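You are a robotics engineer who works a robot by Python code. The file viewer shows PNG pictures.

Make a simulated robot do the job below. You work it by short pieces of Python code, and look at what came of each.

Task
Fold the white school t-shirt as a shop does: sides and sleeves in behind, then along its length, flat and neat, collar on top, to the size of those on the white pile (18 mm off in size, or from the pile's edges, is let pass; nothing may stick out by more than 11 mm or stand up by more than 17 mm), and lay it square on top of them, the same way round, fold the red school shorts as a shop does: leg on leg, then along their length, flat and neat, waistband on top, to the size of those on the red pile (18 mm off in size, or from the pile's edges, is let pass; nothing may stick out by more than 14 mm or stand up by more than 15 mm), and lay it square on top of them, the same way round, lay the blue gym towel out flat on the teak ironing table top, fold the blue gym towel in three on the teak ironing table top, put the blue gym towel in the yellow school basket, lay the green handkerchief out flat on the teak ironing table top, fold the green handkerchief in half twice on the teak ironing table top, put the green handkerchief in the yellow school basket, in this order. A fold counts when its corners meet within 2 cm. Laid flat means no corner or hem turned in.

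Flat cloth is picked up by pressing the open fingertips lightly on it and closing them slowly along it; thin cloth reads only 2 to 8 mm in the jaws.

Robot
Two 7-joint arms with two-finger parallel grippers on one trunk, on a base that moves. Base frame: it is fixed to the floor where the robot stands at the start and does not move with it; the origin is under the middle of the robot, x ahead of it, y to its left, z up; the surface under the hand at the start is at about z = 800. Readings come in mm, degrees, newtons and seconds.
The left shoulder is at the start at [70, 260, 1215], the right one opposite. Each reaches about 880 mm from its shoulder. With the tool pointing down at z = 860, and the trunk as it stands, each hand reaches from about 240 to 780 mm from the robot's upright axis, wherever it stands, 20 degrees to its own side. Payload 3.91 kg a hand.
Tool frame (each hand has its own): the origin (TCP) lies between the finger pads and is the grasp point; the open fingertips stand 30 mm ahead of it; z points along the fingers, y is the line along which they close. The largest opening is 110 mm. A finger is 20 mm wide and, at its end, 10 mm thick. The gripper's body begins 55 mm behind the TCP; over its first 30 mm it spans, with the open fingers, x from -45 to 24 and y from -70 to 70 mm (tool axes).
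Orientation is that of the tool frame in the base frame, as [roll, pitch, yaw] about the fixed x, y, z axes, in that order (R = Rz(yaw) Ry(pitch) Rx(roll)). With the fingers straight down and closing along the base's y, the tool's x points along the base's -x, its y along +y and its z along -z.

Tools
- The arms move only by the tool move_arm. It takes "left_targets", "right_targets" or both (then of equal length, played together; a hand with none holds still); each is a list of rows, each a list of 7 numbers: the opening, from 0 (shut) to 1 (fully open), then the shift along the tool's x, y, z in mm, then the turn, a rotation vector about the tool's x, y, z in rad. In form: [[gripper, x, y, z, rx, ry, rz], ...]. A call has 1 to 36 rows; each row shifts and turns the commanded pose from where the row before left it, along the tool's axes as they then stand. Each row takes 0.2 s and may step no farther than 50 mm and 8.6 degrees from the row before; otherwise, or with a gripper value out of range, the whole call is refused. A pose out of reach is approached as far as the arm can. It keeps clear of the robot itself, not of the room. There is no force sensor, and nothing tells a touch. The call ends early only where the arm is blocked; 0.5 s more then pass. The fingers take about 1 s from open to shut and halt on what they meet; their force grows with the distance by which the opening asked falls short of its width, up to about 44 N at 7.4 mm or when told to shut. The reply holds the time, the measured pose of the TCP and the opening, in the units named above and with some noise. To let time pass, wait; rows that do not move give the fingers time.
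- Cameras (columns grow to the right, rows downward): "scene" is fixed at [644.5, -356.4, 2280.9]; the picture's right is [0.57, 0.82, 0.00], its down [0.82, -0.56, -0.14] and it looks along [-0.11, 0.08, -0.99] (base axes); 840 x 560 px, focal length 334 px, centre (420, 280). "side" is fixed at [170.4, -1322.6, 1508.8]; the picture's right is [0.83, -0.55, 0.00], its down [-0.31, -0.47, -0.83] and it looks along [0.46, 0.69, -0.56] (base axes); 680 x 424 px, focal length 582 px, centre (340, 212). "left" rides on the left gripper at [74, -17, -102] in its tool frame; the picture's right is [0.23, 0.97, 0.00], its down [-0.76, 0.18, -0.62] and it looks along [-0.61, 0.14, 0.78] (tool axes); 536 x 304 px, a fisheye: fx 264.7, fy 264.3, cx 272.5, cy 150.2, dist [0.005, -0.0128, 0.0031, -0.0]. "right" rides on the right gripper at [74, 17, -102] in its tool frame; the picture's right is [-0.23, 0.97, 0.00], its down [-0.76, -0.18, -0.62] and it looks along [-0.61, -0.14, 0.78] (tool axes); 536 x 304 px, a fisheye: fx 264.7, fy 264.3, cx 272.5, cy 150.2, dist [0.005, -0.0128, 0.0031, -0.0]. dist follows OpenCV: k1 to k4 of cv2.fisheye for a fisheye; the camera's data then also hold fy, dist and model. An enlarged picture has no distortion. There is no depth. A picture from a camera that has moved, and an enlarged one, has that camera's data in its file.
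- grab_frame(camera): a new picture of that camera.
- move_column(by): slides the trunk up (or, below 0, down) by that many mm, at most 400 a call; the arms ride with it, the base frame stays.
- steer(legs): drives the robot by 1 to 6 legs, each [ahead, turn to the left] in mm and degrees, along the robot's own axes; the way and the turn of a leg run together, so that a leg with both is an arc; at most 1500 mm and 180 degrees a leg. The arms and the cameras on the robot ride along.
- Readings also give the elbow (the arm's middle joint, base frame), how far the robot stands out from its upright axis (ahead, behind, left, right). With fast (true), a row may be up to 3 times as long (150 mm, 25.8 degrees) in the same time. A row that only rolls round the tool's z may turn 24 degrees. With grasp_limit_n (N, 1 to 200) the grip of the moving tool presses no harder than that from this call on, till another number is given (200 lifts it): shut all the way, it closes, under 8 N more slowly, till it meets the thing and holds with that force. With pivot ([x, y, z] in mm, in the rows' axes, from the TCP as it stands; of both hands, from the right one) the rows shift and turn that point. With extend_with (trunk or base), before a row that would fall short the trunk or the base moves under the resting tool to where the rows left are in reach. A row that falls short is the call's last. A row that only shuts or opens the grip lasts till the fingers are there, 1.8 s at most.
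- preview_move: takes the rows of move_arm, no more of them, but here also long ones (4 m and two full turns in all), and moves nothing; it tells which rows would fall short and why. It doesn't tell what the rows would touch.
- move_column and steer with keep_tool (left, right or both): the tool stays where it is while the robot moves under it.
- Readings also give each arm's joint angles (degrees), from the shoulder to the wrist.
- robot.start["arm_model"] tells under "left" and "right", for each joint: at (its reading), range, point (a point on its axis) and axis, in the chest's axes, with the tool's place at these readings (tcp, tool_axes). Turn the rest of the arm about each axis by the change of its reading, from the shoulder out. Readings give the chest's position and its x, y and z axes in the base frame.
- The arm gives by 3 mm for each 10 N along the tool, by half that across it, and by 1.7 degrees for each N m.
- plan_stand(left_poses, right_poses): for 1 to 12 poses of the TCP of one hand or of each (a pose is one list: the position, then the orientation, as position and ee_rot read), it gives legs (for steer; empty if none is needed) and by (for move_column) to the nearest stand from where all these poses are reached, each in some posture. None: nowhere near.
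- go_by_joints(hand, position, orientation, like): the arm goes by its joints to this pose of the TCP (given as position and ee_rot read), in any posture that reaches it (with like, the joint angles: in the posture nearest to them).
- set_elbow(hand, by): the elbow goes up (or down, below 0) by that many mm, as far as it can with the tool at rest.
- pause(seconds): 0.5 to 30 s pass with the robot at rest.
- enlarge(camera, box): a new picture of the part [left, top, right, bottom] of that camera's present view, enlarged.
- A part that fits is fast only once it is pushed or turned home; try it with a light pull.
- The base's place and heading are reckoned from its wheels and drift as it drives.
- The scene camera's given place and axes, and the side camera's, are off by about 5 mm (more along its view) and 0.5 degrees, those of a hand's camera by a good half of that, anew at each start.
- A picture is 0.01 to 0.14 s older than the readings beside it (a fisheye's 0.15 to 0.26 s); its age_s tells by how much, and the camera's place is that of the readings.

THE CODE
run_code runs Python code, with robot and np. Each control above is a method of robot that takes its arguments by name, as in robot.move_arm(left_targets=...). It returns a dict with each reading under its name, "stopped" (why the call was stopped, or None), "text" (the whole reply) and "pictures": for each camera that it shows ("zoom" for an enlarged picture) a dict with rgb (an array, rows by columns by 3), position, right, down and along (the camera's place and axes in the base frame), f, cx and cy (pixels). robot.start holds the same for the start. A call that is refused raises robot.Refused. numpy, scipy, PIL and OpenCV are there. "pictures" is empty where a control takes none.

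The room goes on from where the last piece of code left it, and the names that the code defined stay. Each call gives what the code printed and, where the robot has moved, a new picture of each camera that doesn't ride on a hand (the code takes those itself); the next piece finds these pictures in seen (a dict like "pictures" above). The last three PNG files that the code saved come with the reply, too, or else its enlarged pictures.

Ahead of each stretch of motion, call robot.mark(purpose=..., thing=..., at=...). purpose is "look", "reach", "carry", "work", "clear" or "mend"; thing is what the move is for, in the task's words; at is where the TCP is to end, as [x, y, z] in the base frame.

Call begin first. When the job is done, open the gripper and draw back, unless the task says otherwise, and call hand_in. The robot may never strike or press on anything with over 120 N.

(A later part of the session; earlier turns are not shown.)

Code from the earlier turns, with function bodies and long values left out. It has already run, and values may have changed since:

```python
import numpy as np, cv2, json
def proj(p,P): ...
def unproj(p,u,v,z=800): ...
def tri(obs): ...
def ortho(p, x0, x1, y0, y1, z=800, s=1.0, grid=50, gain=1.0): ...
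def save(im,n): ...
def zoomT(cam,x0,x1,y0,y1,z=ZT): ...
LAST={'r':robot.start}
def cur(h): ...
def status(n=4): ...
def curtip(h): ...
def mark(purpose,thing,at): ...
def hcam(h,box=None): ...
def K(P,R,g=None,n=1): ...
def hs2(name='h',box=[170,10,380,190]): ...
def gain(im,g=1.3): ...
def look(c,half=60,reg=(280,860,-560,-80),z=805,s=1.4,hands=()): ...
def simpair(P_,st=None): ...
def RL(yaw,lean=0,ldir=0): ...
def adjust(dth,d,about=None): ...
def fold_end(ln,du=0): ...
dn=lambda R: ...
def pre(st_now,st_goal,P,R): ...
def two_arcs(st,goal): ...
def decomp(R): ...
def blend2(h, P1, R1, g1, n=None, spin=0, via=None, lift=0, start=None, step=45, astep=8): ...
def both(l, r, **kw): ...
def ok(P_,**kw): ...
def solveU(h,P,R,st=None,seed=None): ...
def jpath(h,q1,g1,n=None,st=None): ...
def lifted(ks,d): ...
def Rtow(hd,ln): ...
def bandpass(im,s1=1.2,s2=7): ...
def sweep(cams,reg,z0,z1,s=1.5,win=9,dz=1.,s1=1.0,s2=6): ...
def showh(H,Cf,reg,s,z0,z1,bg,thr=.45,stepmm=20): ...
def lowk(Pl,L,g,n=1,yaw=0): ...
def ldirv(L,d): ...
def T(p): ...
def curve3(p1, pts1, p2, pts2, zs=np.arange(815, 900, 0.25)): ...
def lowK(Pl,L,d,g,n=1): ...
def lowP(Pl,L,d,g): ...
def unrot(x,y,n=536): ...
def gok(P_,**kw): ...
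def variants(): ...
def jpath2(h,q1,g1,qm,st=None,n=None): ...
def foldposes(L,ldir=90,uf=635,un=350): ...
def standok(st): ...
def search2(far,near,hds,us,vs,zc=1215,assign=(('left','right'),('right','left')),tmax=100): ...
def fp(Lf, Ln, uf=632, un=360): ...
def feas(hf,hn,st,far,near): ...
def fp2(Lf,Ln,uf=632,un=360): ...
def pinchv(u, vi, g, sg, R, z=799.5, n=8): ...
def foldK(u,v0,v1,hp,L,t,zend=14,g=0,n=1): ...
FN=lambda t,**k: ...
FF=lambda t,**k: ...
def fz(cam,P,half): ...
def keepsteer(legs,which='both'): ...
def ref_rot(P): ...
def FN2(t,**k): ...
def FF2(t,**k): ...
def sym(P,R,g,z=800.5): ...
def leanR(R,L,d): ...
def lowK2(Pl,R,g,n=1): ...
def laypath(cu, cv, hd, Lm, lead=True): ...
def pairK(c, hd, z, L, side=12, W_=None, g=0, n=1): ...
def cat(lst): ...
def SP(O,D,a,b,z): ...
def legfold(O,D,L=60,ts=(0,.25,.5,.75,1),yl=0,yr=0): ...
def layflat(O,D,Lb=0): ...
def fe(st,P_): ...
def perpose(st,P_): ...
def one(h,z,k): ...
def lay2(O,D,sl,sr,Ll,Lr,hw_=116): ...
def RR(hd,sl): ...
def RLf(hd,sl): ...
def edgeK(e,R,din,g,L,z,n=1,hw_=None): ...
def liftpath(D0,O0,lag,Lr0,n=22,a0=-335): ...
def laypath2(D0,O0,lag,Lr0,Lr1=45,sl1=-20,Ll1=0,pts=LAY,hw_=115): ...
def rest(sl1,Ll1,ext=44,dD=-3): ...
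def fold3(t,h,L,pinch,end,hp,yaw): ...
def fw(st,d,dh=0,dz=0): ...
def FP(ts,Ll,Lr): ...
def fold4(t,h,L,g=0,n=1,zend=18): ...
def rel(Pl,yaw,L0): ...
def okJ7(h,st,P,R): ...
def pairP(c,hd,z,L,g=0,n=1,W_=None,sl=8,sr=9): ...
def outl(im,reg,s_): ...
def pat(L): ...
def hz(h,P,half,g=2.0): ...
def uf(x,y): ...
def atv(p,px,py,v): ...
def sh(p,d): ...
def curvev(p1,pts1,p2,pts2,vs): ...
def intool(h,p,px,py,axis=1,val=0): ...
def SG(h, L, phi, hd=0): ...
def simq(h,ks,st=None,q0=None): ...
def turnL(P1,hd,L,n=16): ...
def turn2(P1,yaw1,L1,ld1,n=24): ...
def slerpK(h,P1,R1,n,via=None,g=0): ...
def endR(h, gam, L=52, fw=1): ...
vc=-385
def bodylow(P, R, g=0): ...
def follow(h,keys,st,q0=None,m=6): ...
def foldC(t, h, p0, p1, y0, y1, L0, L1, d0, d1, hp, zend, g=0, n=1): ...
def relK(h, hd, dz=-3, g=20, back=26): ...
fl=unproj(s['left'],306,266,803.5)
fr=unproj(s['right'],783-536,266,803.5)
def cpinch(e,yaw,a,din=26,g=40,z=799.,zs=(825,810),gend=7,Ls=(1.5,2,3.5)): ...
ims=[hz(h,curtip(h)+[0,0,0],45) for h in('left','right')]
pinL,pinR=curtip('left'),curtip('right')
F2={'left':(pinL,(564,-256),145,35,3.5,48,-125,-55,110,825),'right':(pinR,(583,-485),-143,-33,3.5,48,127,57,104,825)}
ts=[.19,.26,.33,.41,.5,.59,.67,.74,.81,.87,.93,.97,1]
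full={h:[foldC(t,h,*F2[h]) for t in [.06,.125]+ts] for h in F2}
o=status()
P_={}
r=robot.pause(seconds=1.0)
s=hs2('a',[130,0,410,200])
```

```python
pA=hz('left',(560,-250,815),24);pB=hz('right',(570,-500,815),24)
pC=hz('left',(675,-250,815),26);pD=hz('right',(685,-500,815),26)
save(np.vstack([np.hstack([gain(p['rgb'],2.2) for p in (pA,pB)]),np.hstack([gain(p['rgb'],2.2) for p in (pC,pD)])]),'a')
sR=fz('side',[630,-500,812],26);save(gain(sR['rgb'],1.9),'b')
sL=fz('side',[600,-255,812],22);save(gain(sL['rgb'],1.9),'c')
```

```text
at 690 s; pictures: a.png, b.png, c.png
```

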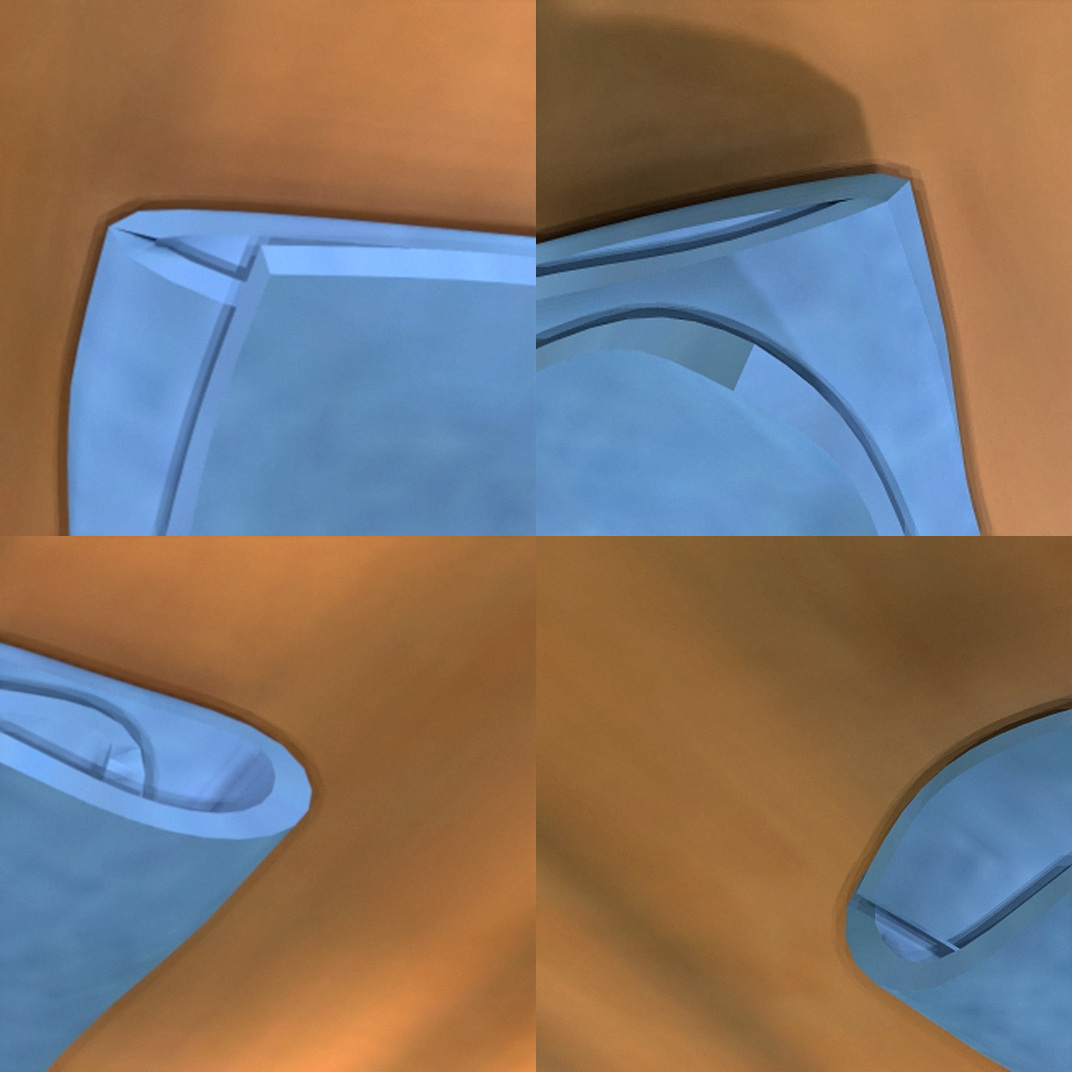

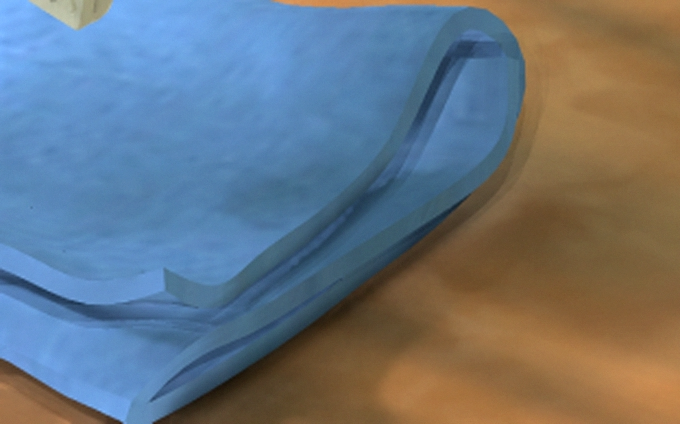

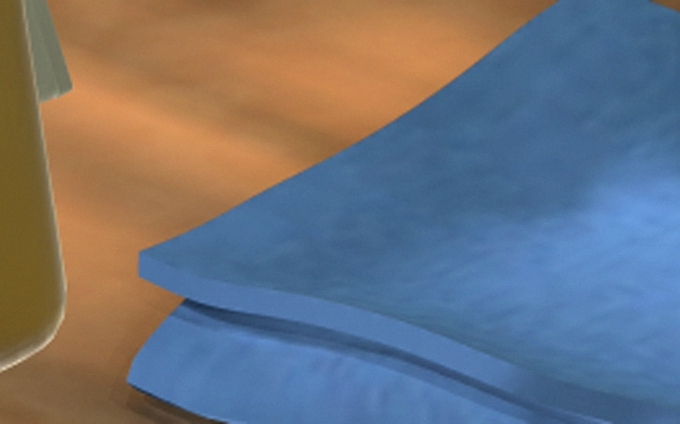

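```python
print('L top',tri([(pA,269,260),(sL,139,264)]),'L hinge1',tri([(pA,108,228),(sL,130,380)]))
print('R top',tri([(pB,208,368),(sR,164,280)]),'R hinge1',tri([(pB,372,182),(sR,128,416)]))
print('R inner',tri([(pD,858-536,900-536),(sR,503,50)]),'R hinge2',tri([(pD,846-536,930-536),(sR,524,70)]))
def sideview(p,v,u0,u1,z0,z1,s=6,g=2.2):
    us=u0+(np.arange(int((u1-u0)*s))+.5)/s;zs=z1-(np.arange(int((z1-z0)*s))+.5)/s
    U,Z_=np.meshgrid(us,zs);uv=proj(p,np.stack([U,np.full_like(U,v),Z_],-1)).astype(np.float32)
    im=gain(cv2.remap(np.ascontiguousarray(p['rgb']),uv[...,0]-.5,uv[...,1]-.5,cv2.INTER_CUBIC),g).copy()
    for u in range(int(np.ceil(u0/20)*20),int(u1),20): x=int((u-u0)*s);cv2.line(im,(x,0),(x,8),(255,255,0),1);cv2.putText(im,str(u),(x+2,20),0,.4,(255,255,0),1)
    for z in range(int(np.ceil(z0/10)*10),int(z1),10): y=int((z1-z)*s);cv2.line(im,(0,y),(8,y),(255,255,0),1);cv2.putText(im,str(z),(10,y),0,.4,(255,255,0),1)
    return im
pE=hz('left',(640,-248,812),60);pF=hz('right',(650,-502,812),60)
save(np.vstack([sideview(pE,-247,540,710,790,845),sideview(pF,-502,540,710,790,845),sideview(sR,-502,540,710,790,845,g=1.9)]),'a')
pG=hz('left',(672,-248,815),13);save(gain(pG['rgb'],2.4),'c')
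```

```text
L top (array([ 560.51, -246.79,  817.4 ]), [0.99111304556117, 0.9911130455614208]) L hinge1 (array([ 548.41, -254.27,  803.32]), [1.4042995390312722, 1.4042995390312853])
R top (array([ 576.47, -500.76,  825.2 ]), [0.9093397059626414, 0.9093397059625266]) R hinge1 (array([ 561.46, -503.51,  805.09]), [1.019376869285436, 1.0193768692854017])
R inner (array([ 682.81, -495.67,  823.65]), [0.16786903392783392, 0.16786903392781377]) R hinge2 (array([ 705.47, -482.07,  805.01]), [0.5544649514599783, 0.5544649514599242])
at 690 s; pictures: a.png, c.png
```

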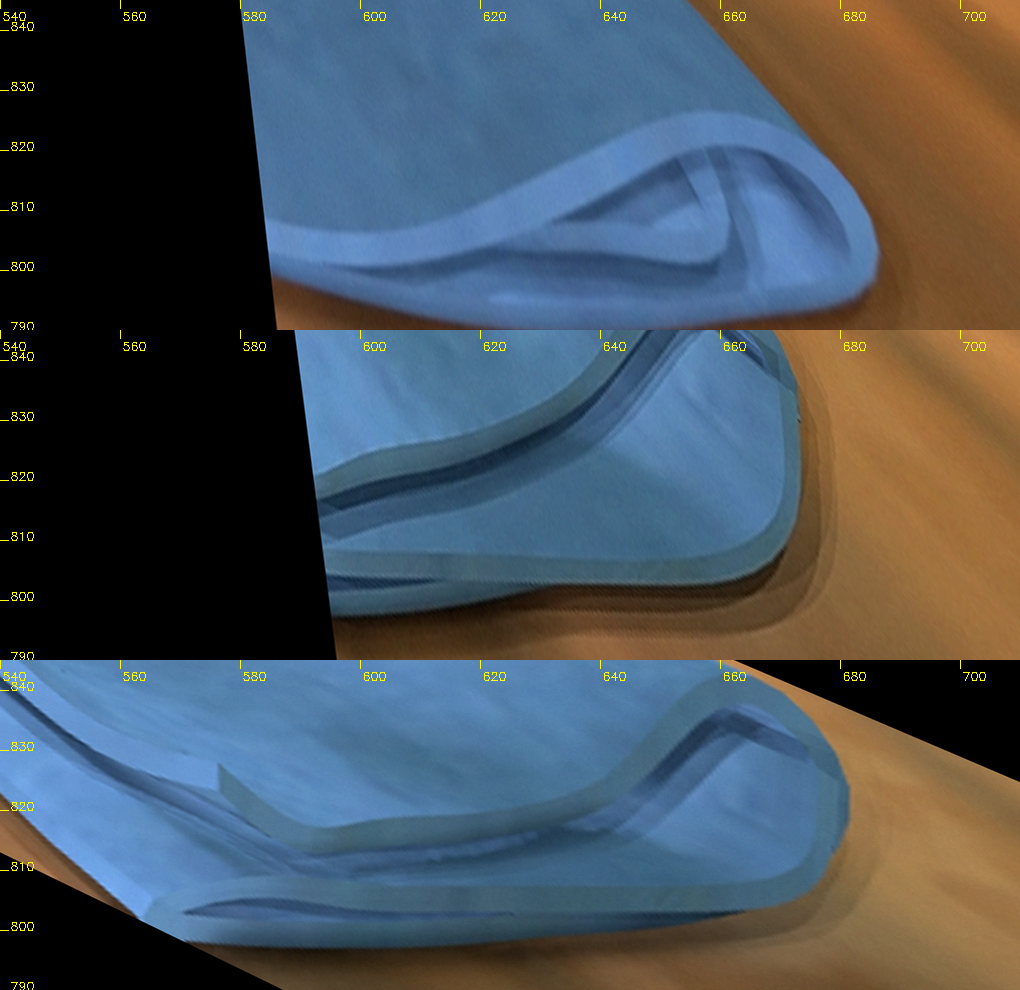

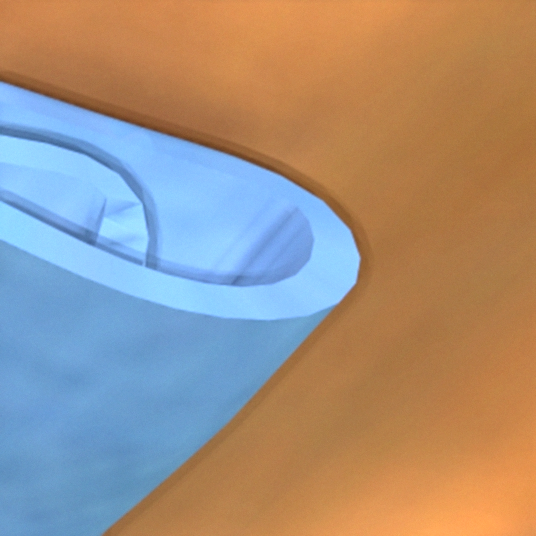

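```python
mark('look','blue gym towel inner corner',[672,-195,890])
ks=blend2('left',(672,-212,865),RL(90,38,-90),64,lift=8);gok({'left':ks});status()
pG2=hz('left',(668,-248,813),22);save(gain(pG2['rgb'],2.3),'a')
pE2=hz('left',(625,-248,812),90);save(sideview(pE2,-245,540,710,785,845),'c')
p=zoomT('scene',520,720,-540,-220);save(ortho(p,520,720,-540,-220,812,3,20,1.5),'b')
```

```text
left tcp [ 670.6 -192.3  887.3] err [-1.4  1.3 -1.3] rerr 0.3 gap 63.9 q [  95   45 -121  103  -30   17   62] elb [ 520.  119. 1212.]
right tcp [ 547.5 -482.   903.5] err [-0.5 -0.8 -0.6] rerr 0.4 gap 50.6 q [ 104   19 -120  127  -48   -8  101] elb [ 585. -747. 1274.]
t 691.6 stand [ 156.8 -384.1   -0.7 1203.1]
at 692 s; pictures: scene, side, a.png, c.png, b.png
```

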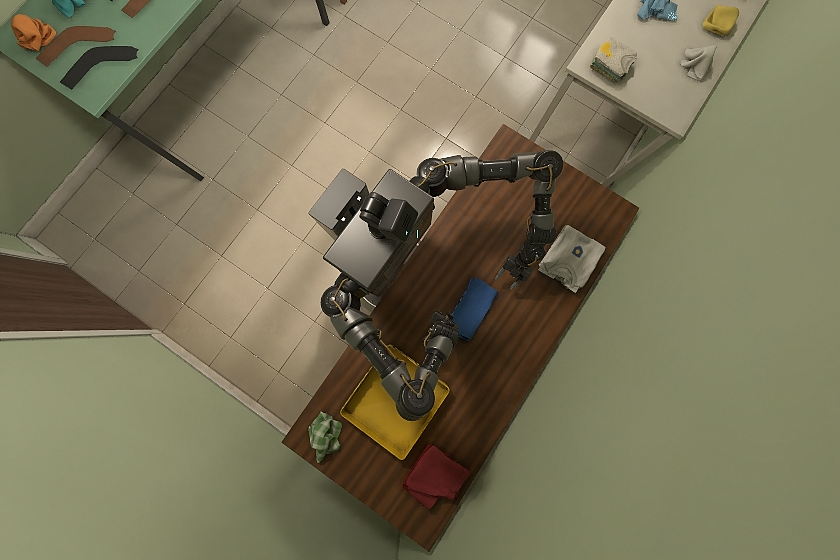

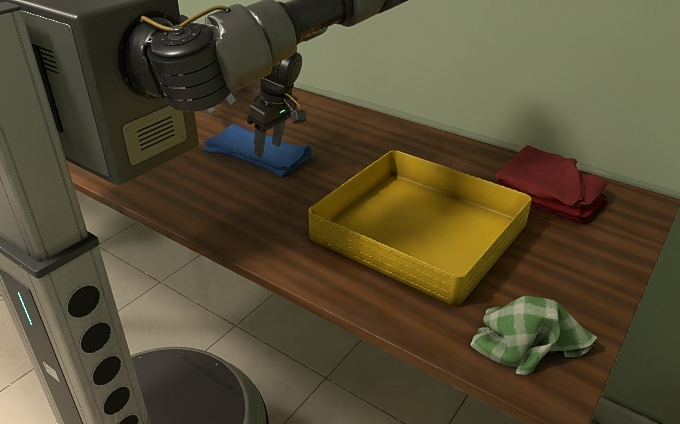

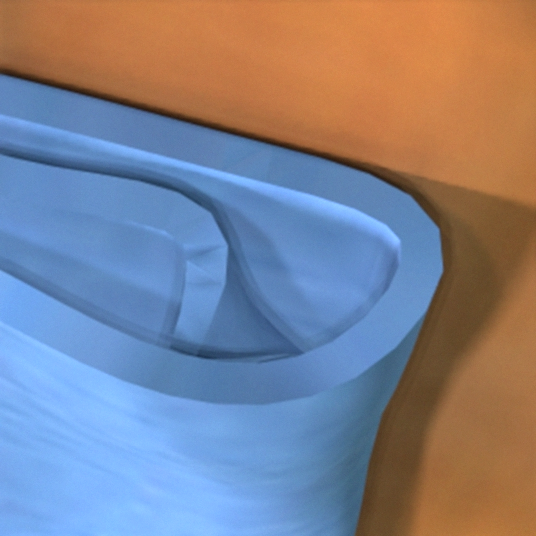

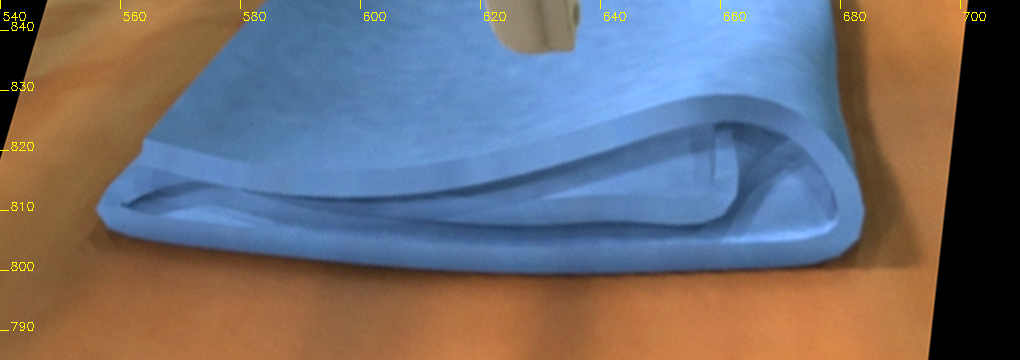

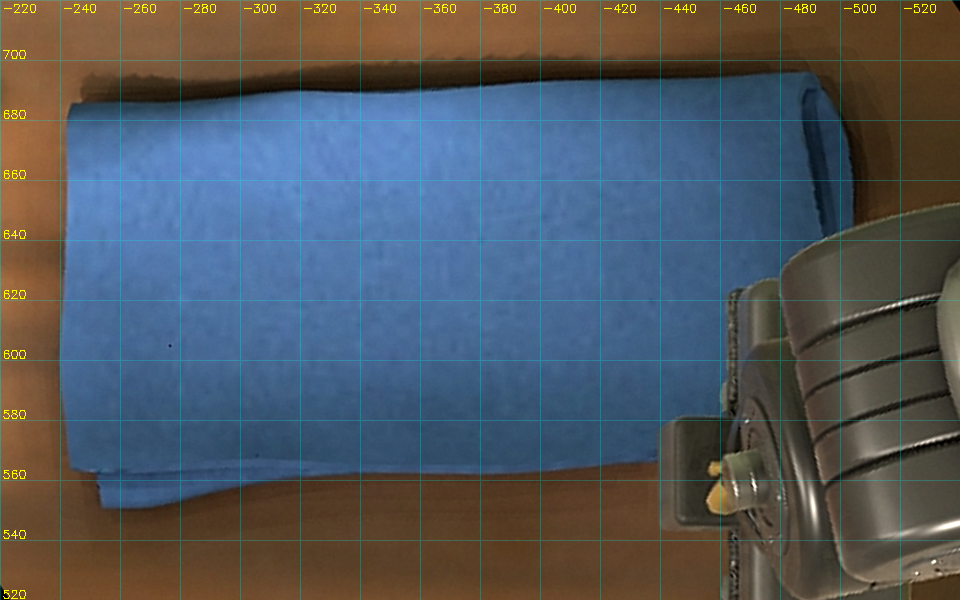

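```python
def fingK(C,R,g,n=1):
    # C: middle of the lower finger's end face
    y=R[:,1]*np.sign(R[2,1]);return K(np.array(C,float)+y*(g/2+5),R,g,n)
Ri=RL(0,66,-90);gi=56
k=fingK((646,-226,816),Ri,gi);Pk=k[0]+Ri[:,2]*30;print(Pk,bodylow(Pk,Ri,gi))
mark('mend','blue gym towel corners',k[0])
P_=both(dict(P1=Pk,R1=Ri,g1=gi,via=(655,-190,880)),dict(P1=(579,-496,840),R1=RL(-45,4,135),g1=0))
print(simq('left',P_['left'])[-1],simq('right',P_['right'])[-1],min(simpair(P_)))
gok(P_);status()
pH=hz('left',(655,-240,815),50);save(gain(pH['rgb'],2.1),'a')
pI=hz('right',(575,-500,822),45);save(gain(pI['rgb'],2.1),'b')
p=zoomT('scene',520,720,-540,-180);save(ortho(p,520,720,-540,-180,818,3,20,1.5),'c')
```

```text
[ 646.   -239.42  846.15] (np.float64(816.8), np.float64(811.4))
(True, [81, 48, -128, 98, 6, 32, -31]) (True, [104, 12, -127, 115, -51, 1, 53]) 200
left tcp [ 646.9 -211.   858.9] err [0.9 1.  0.6] rerr 0.4 gap 55.6 q [  80   49 -124   98    2   32  -33] elb [ 495.  141. 1139.]
right tcp [ 581.2 -497.2  867.6] err [ 0.8  0.2 -2.3] rerr 0.2 gap 0.0 q [ 104   11 -127  116  -50    1   53] elb [ 589. -697. 1275.]
t 695.1 stand [ 158.1 -385.8   -0.7 1203.6]
at 695 s; pictures: scene, side, a.png, b.png, c.png
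```

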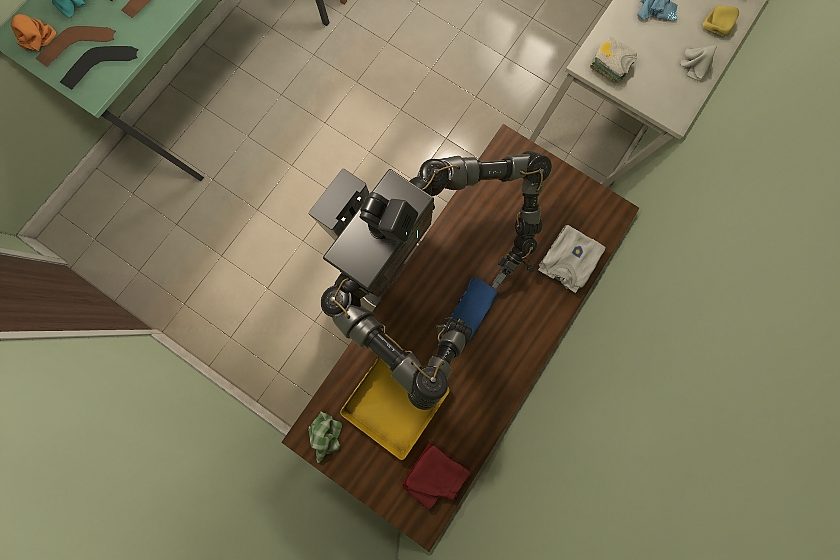

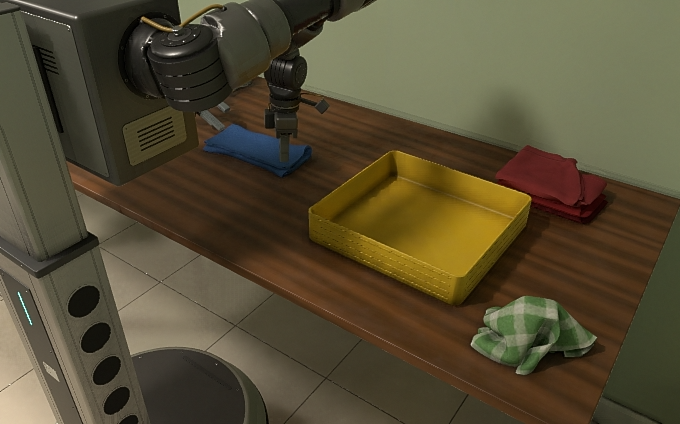

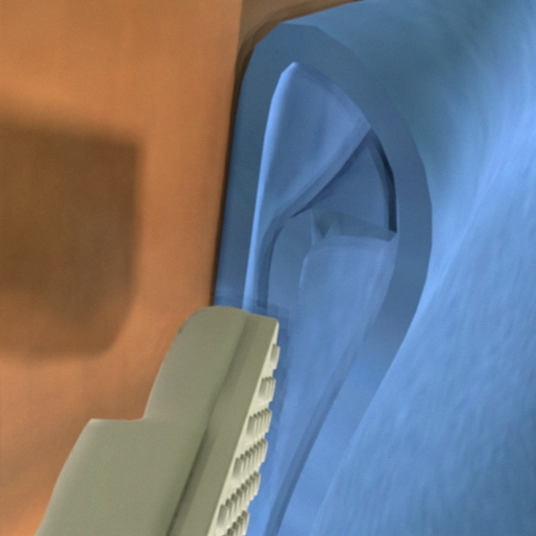

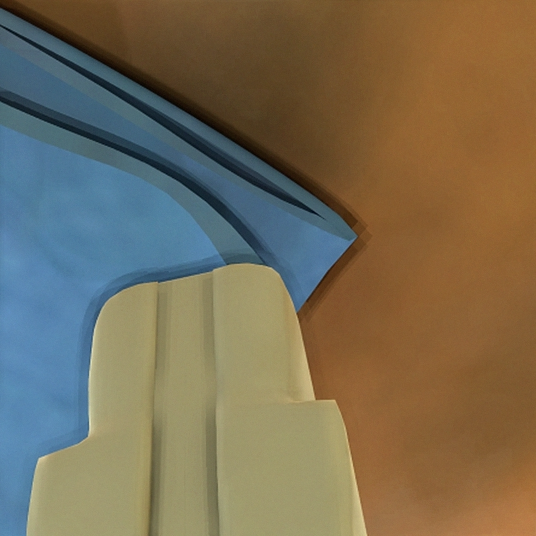

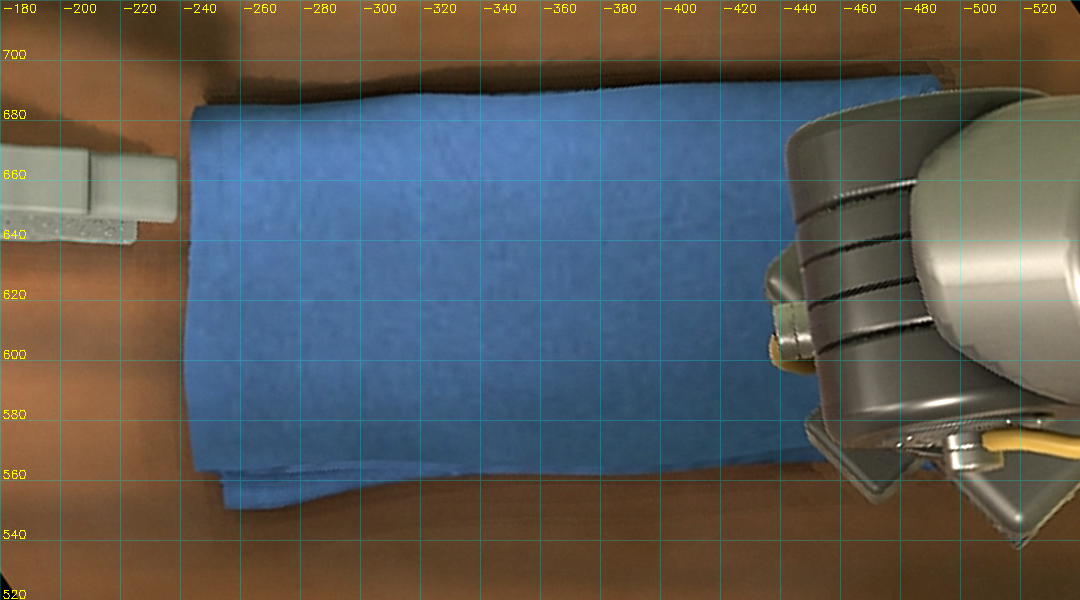

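```python
print('bend in',tri([(pH,314,236),(pG2,187,250)]),'bend out',tri([(pH,310,210),(pG2,227,247)]))
print('tip',tri([(pH,392,236),(pG2,185,345)]))
print('loop inner apex',tri([(pH,295,63),(pG2,399,245)]))
vs=np.arange(-275,-225,.25)
print('top rim underside');print(curvev(pH,[(397,235),(385,290),(360,340),(330,400)],pG2,[(330,340),(290,355),(240,362),(190,356),(150,342),(100,320),(50,297),(0,272),(-200,190)],vs))
print('inner flap top edge');print(curvev(pH,[(303,260),(300,290),(295,330)],pG2,[(187,250),(170,232),(120,220),(60,205),(0,190),(-200,140)],vs))
```

```text
bend in (array([ 659.  , -249.02,  811.79]), [0.4044640432949817, 0.4044640432948556]) bend out (array([ 662.77, -247.45,  811.52]), [0.44209697184660246, 0.4420969718466007])
tip (array([ 660.64, -253.95,  819.8 ]), [0.8905585274369586, 0.8905585274368994])
loop inner apex (array([ 679.52, -246.59,  807.52]), [0.3566269691874281, 0.3566269691873655])
top rim underside
[[ 665.8 -244.   825.8    9.3]
 [ 660.  -241.   826.9    0. ]
 [ 650.9 -243.8  823.5    0.2]
 [ 640.2 -244.8  820.2    0.2]]
inner flap top edge
[[ 658.1 -243.8  814.     0.1]
 [ 657.5 -237.2  817.6    0.1]
 [ 655.4 -231.5  820.7    0.1]]
at 695 s; pictures: none, as the robot has not moved
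```

```python
Rr=cur('right')[1]
P_={'left':[fingK((646,-236,815.5),Ri,gi),fingK((646,-248,815),Ri,gi),fingK((646,-259,815),Ri,gi,2),fingK((655,-260,814.5),Ri,gi,2),fingK((664,-260,813.5),Ri,gi,2)],
    'right':[K((579,-496,826),Rr,0),K((577,-497,816),Rr,0),K((574,-498,810.5),Rr,0),K((571,-499,810),Rr,0),K((569,-499,810),Rr,0)]}
gok(P_);status()
pH=hz('left',(662,-250,815),50);save(gain(pH['rgb'],2.1),'a')
save(gain(fz('side',[630,-500,812],26)['rgb'],1.9),'b')
p=zoomT('scene',520,720,-540,-180);save(ortho(p,520,720,-540,-180,815,3,20,1.5),'c')
```

```text
left tcp [ 664.4 -245.4  855.8] err [ 0.4  0.6 -0. ] rerr 0.5 gap 55.6 q [  79   44 -122   95    2   30  -30] elb [ 512.  118. 1128.]
right tcp [ 572.1 -501.6  840.7] err [ 1.6 -1.1  0.8] rerr 0.4 gap 0.0 q [  99   12 -125  115  -53   -4   52] elb [ 595. -707. 1239.]
t 697.0 stand [ 157.2 -384.4   -0.7 1201.2]
at 697 s; pictures: scene, side, a.png, b.png, c.png
```

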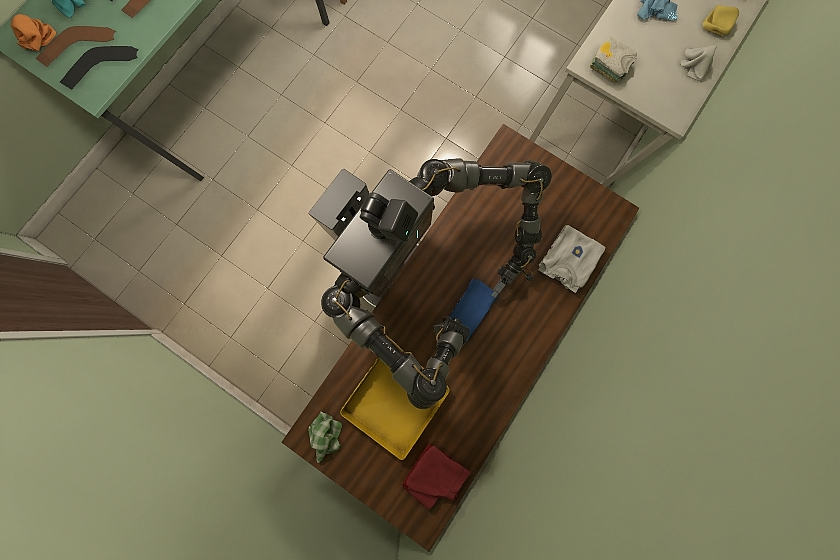

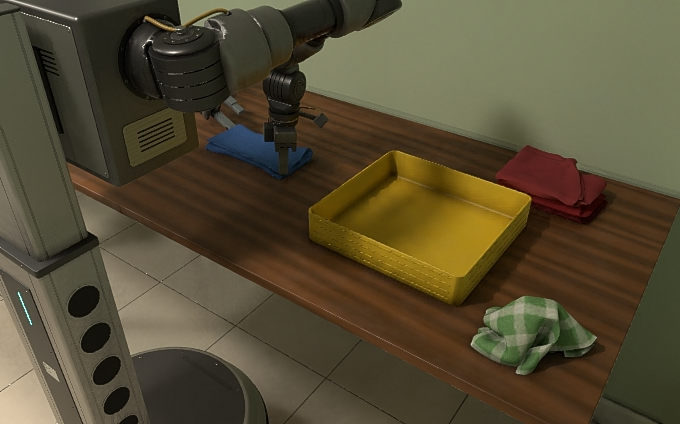

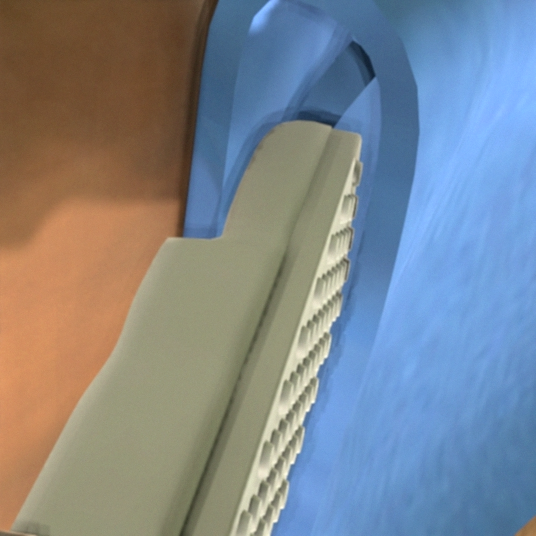

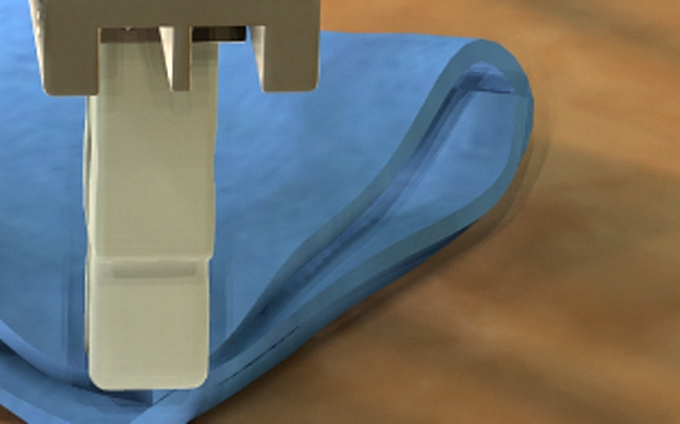

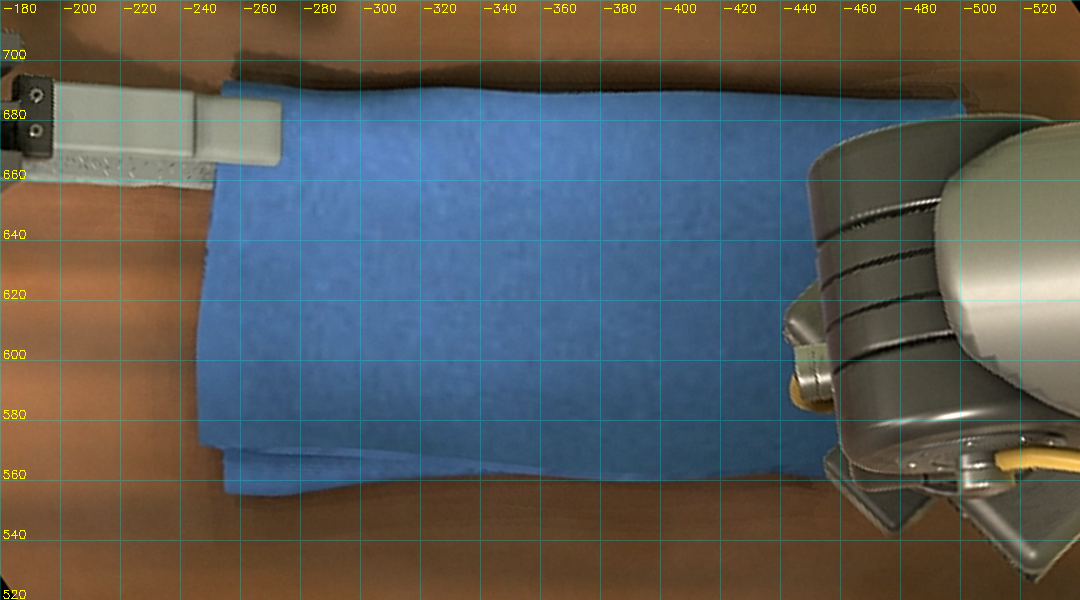

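```python
Rp=RL(-80,14,90)
k0=K((569,-499,824),Rr,0)
kr=[k0]+blend2('right',(590,-305,822),Rp,0,start=(np.array([569,-499,824.]),Rr,0),lift=22)+[K((590,-305,812),Rp,0),K((590,-305,809.5),Rp,0)]
hold=[fingK((664,-260,813.5),Ri,gi)]*len(kr);print(simpair({'left':hold,'right':kr}))
gok({'right':kr})
gok({'left':[fingK((669,-261,813.5),Ri,gi),fingK((675,-261,812.5),Ri,gi,2),fingK((676,-261,811),Ri,gi)]});status()
pH=hz('left',(675,-250,815),55);save(gain(pH['rgb'],2.1),'a')
save(gain(fz('side',[630,-500,812],26)['rgb'],1.9),'b')
p=zoomT('scene',520,720,-540,-180);save(ortho(p,520,720,-540,-180,815,3,20,1.5),'c')
```

```text
[173, 162, 145, 126, 103, 79, 57, 43, 37, 35]
left tcp [ 677.7 -245.2  851.9] err [ 1.7  1.8 -1.4] rerr 0.5 gap 55.8 q [  79   43 -121   92    2   32  -30] elb [ 519.  108. 1121.]
right tcp [ 590.4 -313.5  840.5] err [ 0.4 -1.2  1.9] rerr 0.4 gap 0.0 q [  92   -5 -115   96  -51   -3   89] elb [ 599. -589. 1201.]
t 700.4 stand [ 156.7 -383.8   -0.7 1198.1]
at 700 s; pictures: scene, side, a.png, b.png, c.png
```

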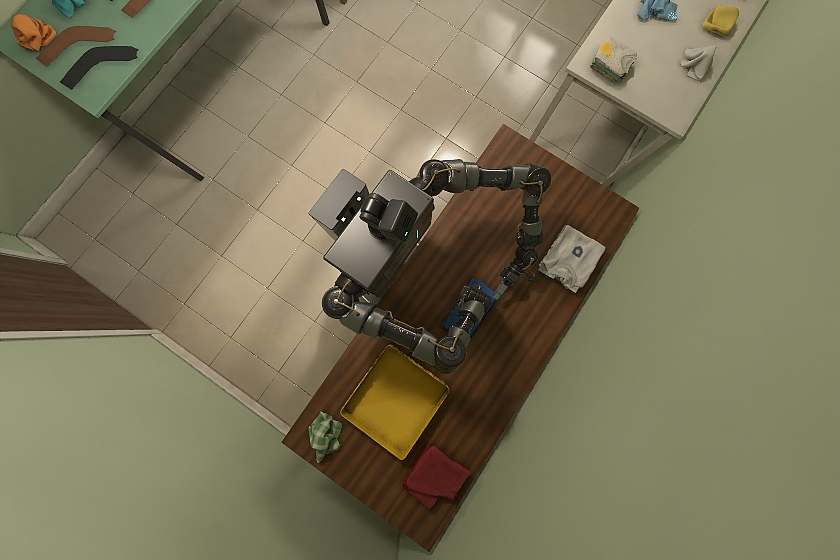

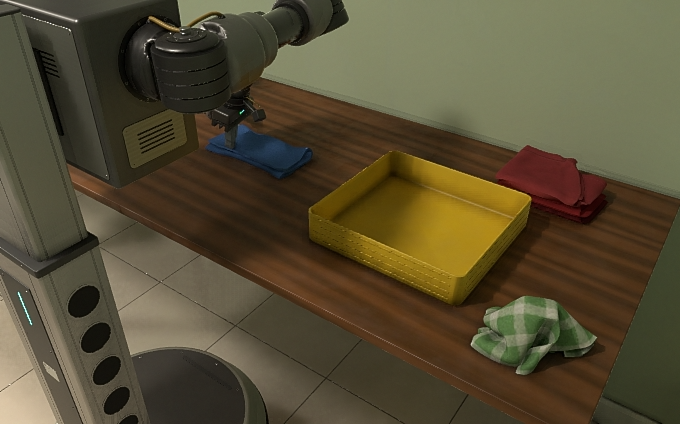

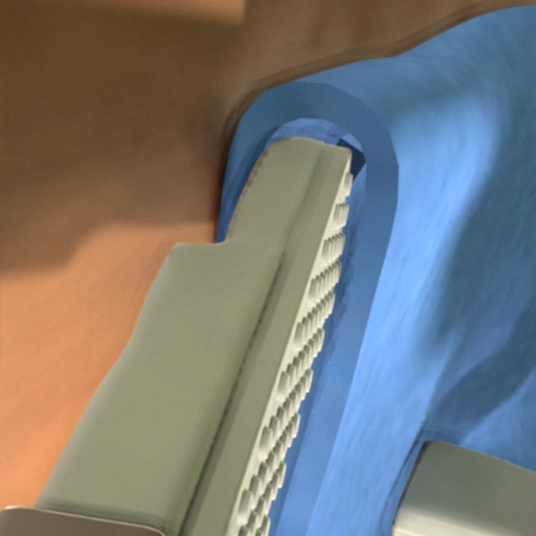

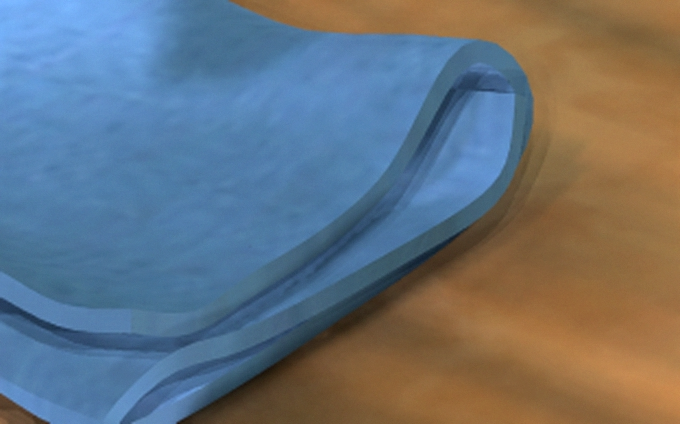

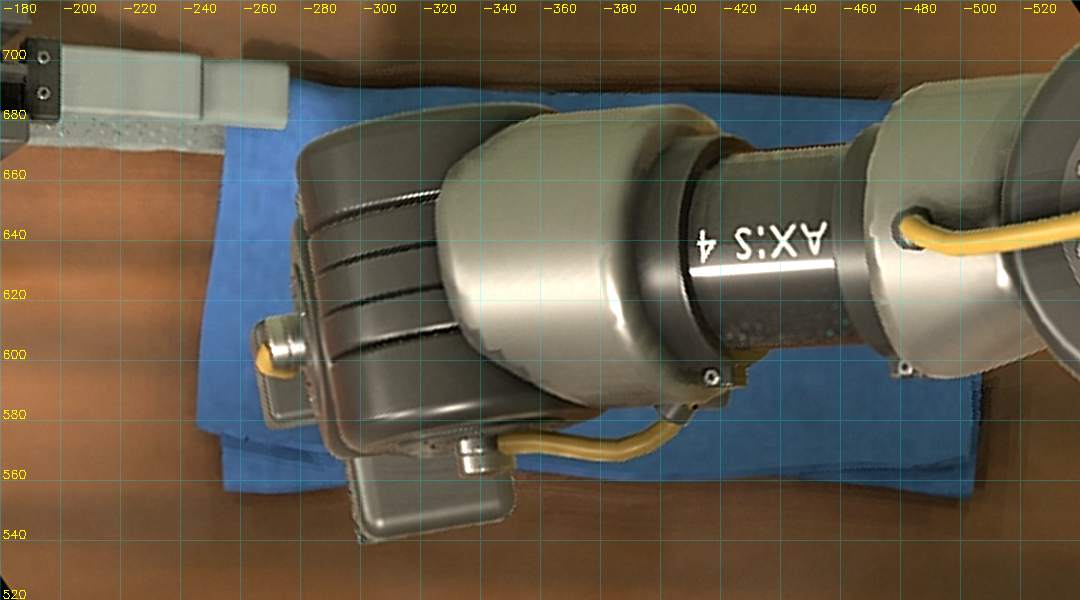

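```python
gok({'left':[fingK((673,-255,813),Ri,gi),fingK((671,-243,815),Ri,gi),fingK((668,-228,817),Ri,gi)]})
pH=hz('left',(672,-250,815),55);save(gain(pH['rgb'],2.1),'a')
pE3=hcam('left',[150,0,400,230])
P_=both(dict(P1=fingK((600,-226,812),Ri,gi)[0]+Ri[:,2]*30,R1=Ri,g1=gi),dict(P1=(560,-470,880),R1=RL(-90,14,90),g1=40,via=(590,-320,880)))
gok(P_);status()
pH2=hz('left',(610,-250,812),75);save(gain(pH2['rgb'],2.1),'b')
p=zoomT('scene',520,720,-540,-180);save(ortho(p,520,720,-540,-180,813,3,20,1.5),'c')
```

```text
left tcp [ 600.  -208.8  852.5] err [-0.   3.2 -1.8] rerr 0.5 gap 55.9 q [  79   53 -125  106    1   27  -37] elb [ 472.  160. 1136.]
right tcp [ 558.2 -479.1  909.7] err [-1.8 -1.9  0.6] rerr 0.4 gap 40.8 q [ 100   21 -112  126  -56   -6  100] elb [ 580. -762. 1252.]
t 703.8 stand [ 157.2 -384.1   -0.7 1199.6]
at 704 s; pictures: scene, side, a.png, b.png, c.png
```

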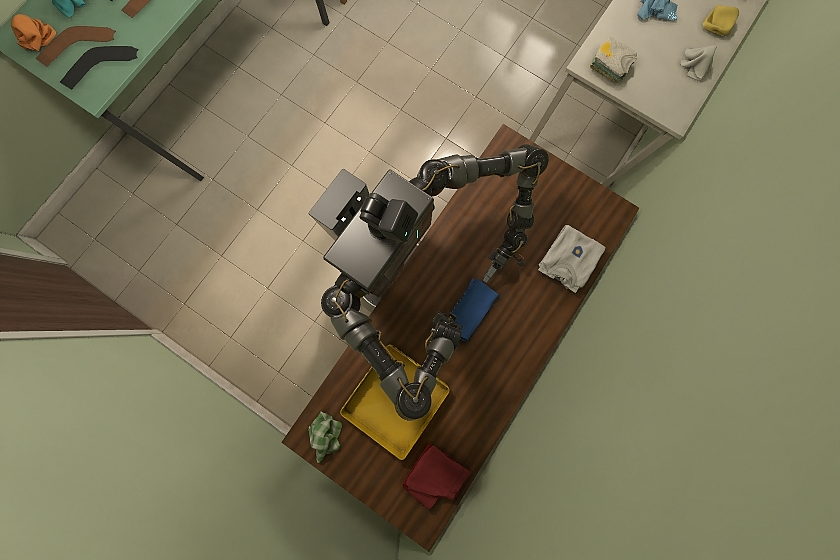

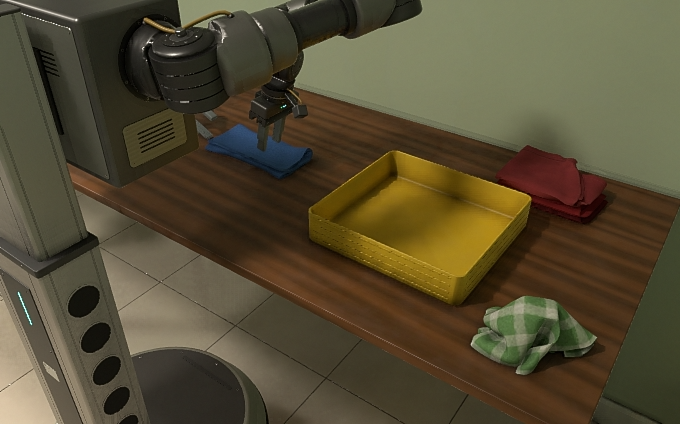

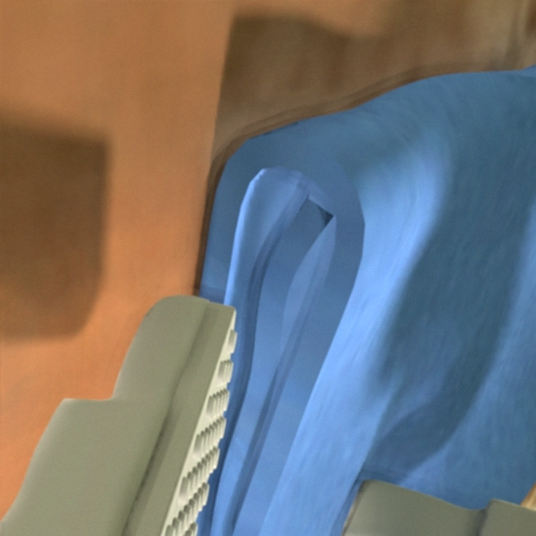

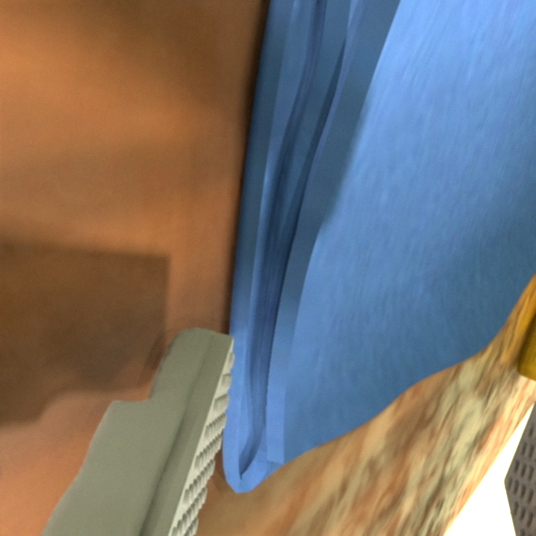

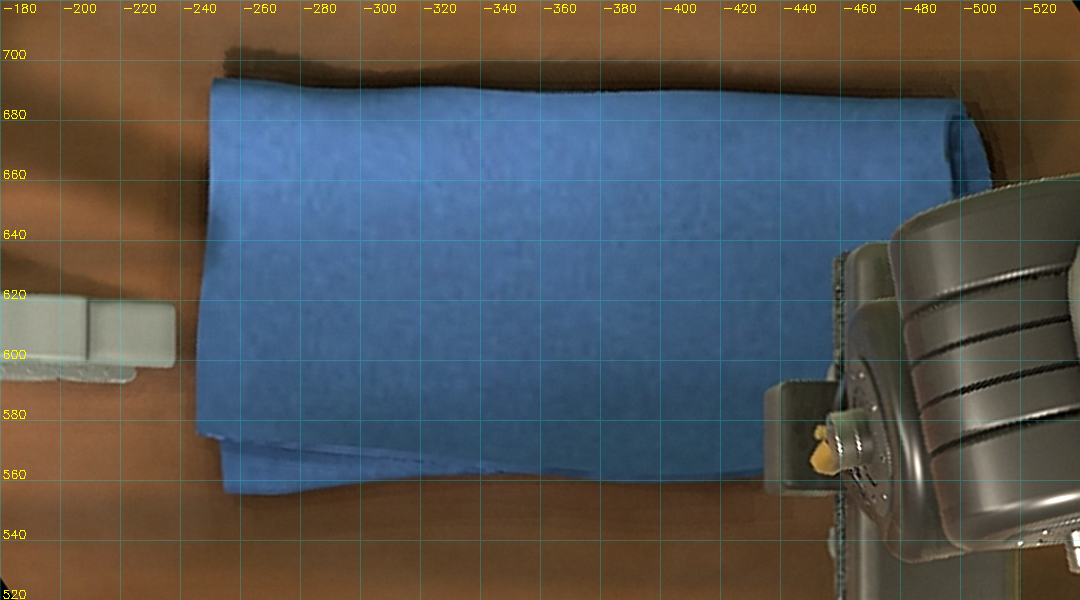

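```python
for nme,pt,v in [('top under corner',(266,459),-246.5),('top upper corner',(284,462),-246.5),('top under',(268,400),-246),('top under',(277,320),-246),('top under',(297,220),-247),('mid top',(262,330),-253),('bottom low',(231,300),-250),('bottom top',(250,300),-250),('hinge1',(238,490),-255)]:
    print(nme,atv(pH2,*pt,v).round(1))
sL=fz('side',[590,-255,812],22);save(gain(sL['rgb'],1.9),'c')
print('inner corner',atv(pH,330,215,-258).round(1),'hinge',atv(pH,275,130,-250).round(1))
```

```text
top under corner [ 574.7 -246.5  814.5]
top upper corner [ 576.1 -246.5  818.9]
top under [ 589.7 -246.   812.8]
top under [ 607.9 -246.   811.9]
top under [ 627.8 -247.   812.2]
mid top [ 600.7 -253.   805.4]
bottom low [ 606.  -250.   798.9]
bottom top [ 607.6 -250.   803.2]
hinge1 [ 555.7 -255.   804.4]
inner corner [ 682.2 -258.   815.7] hinge [ 693.7 -250.   809.5]
at 704 s; pictures: c.png
```

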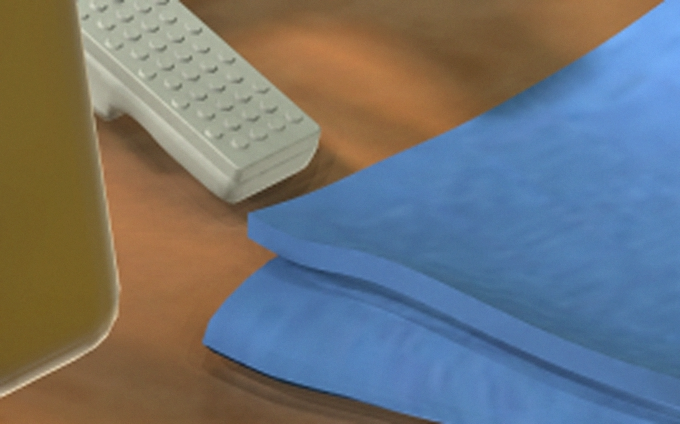

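```python
Rj=RL(0,48,-90)
ks=[fingK((592,-232,809),RL(0,56,-90),42),fingK((588,-240,807),Rj,28),fingK((588,-251.5,807),Rj,26,2),fingK((588,-253,809),Rj,12,2),fingK((588,-253.5,810.5),Rj,3,2),fingK((588,-253.5,811.5),Rj,0,1)]
print([bodylow(k[0]+k[1][:,2]*30,k[1],k[2]*110) for k in ks])
gok({'left':ks});o=status()
if o['left'][2]>1:
    gok({'left':[fingK((582,-255,815),Rj,0,1),fingK((574,-257,817),Rj,0,2)]})
pH2=hz('left',(590,-250,812),75);save(gain(pH2['rgb'],2.1),'b')
p=zoomT('scene',520,720,-540,-180);save(ortho(p,520,720,-540,-180,813,3,20,1.5),'c')
```

```text
[(np.float64(820.1), np.float64(804.9)), (np.float64(826.0), np.float64(803.3)), (np.float64(825.2), np.float64(803.3)), (np.float64(822.0), np.float64(805.3)), (np.float64(820.2), np.float64(806.8)), (np.float64(820.1), np.float64(807.8))]
left tcp [ 586.9 -231.6  835.7] err [-1.1  3.   0.4] rerr 0.2 gap 3.6 q [  82   48 -122  114  -15    7  -33] elb [ 499.  138. 1151.]
right tcp [ 558.2 -479.2  909.7] err [-1.8 -1.9  0.6] rerr 0.3 gap 40.8 q [ 100   21 -112  125  -56   -6  100] elb [ 586. -756. 1254.]
t 706.3 stand [ 156.5 -383.6   -0.7 1203.7]
at 707 s; pictures: scene, side, b.png, c.png
```

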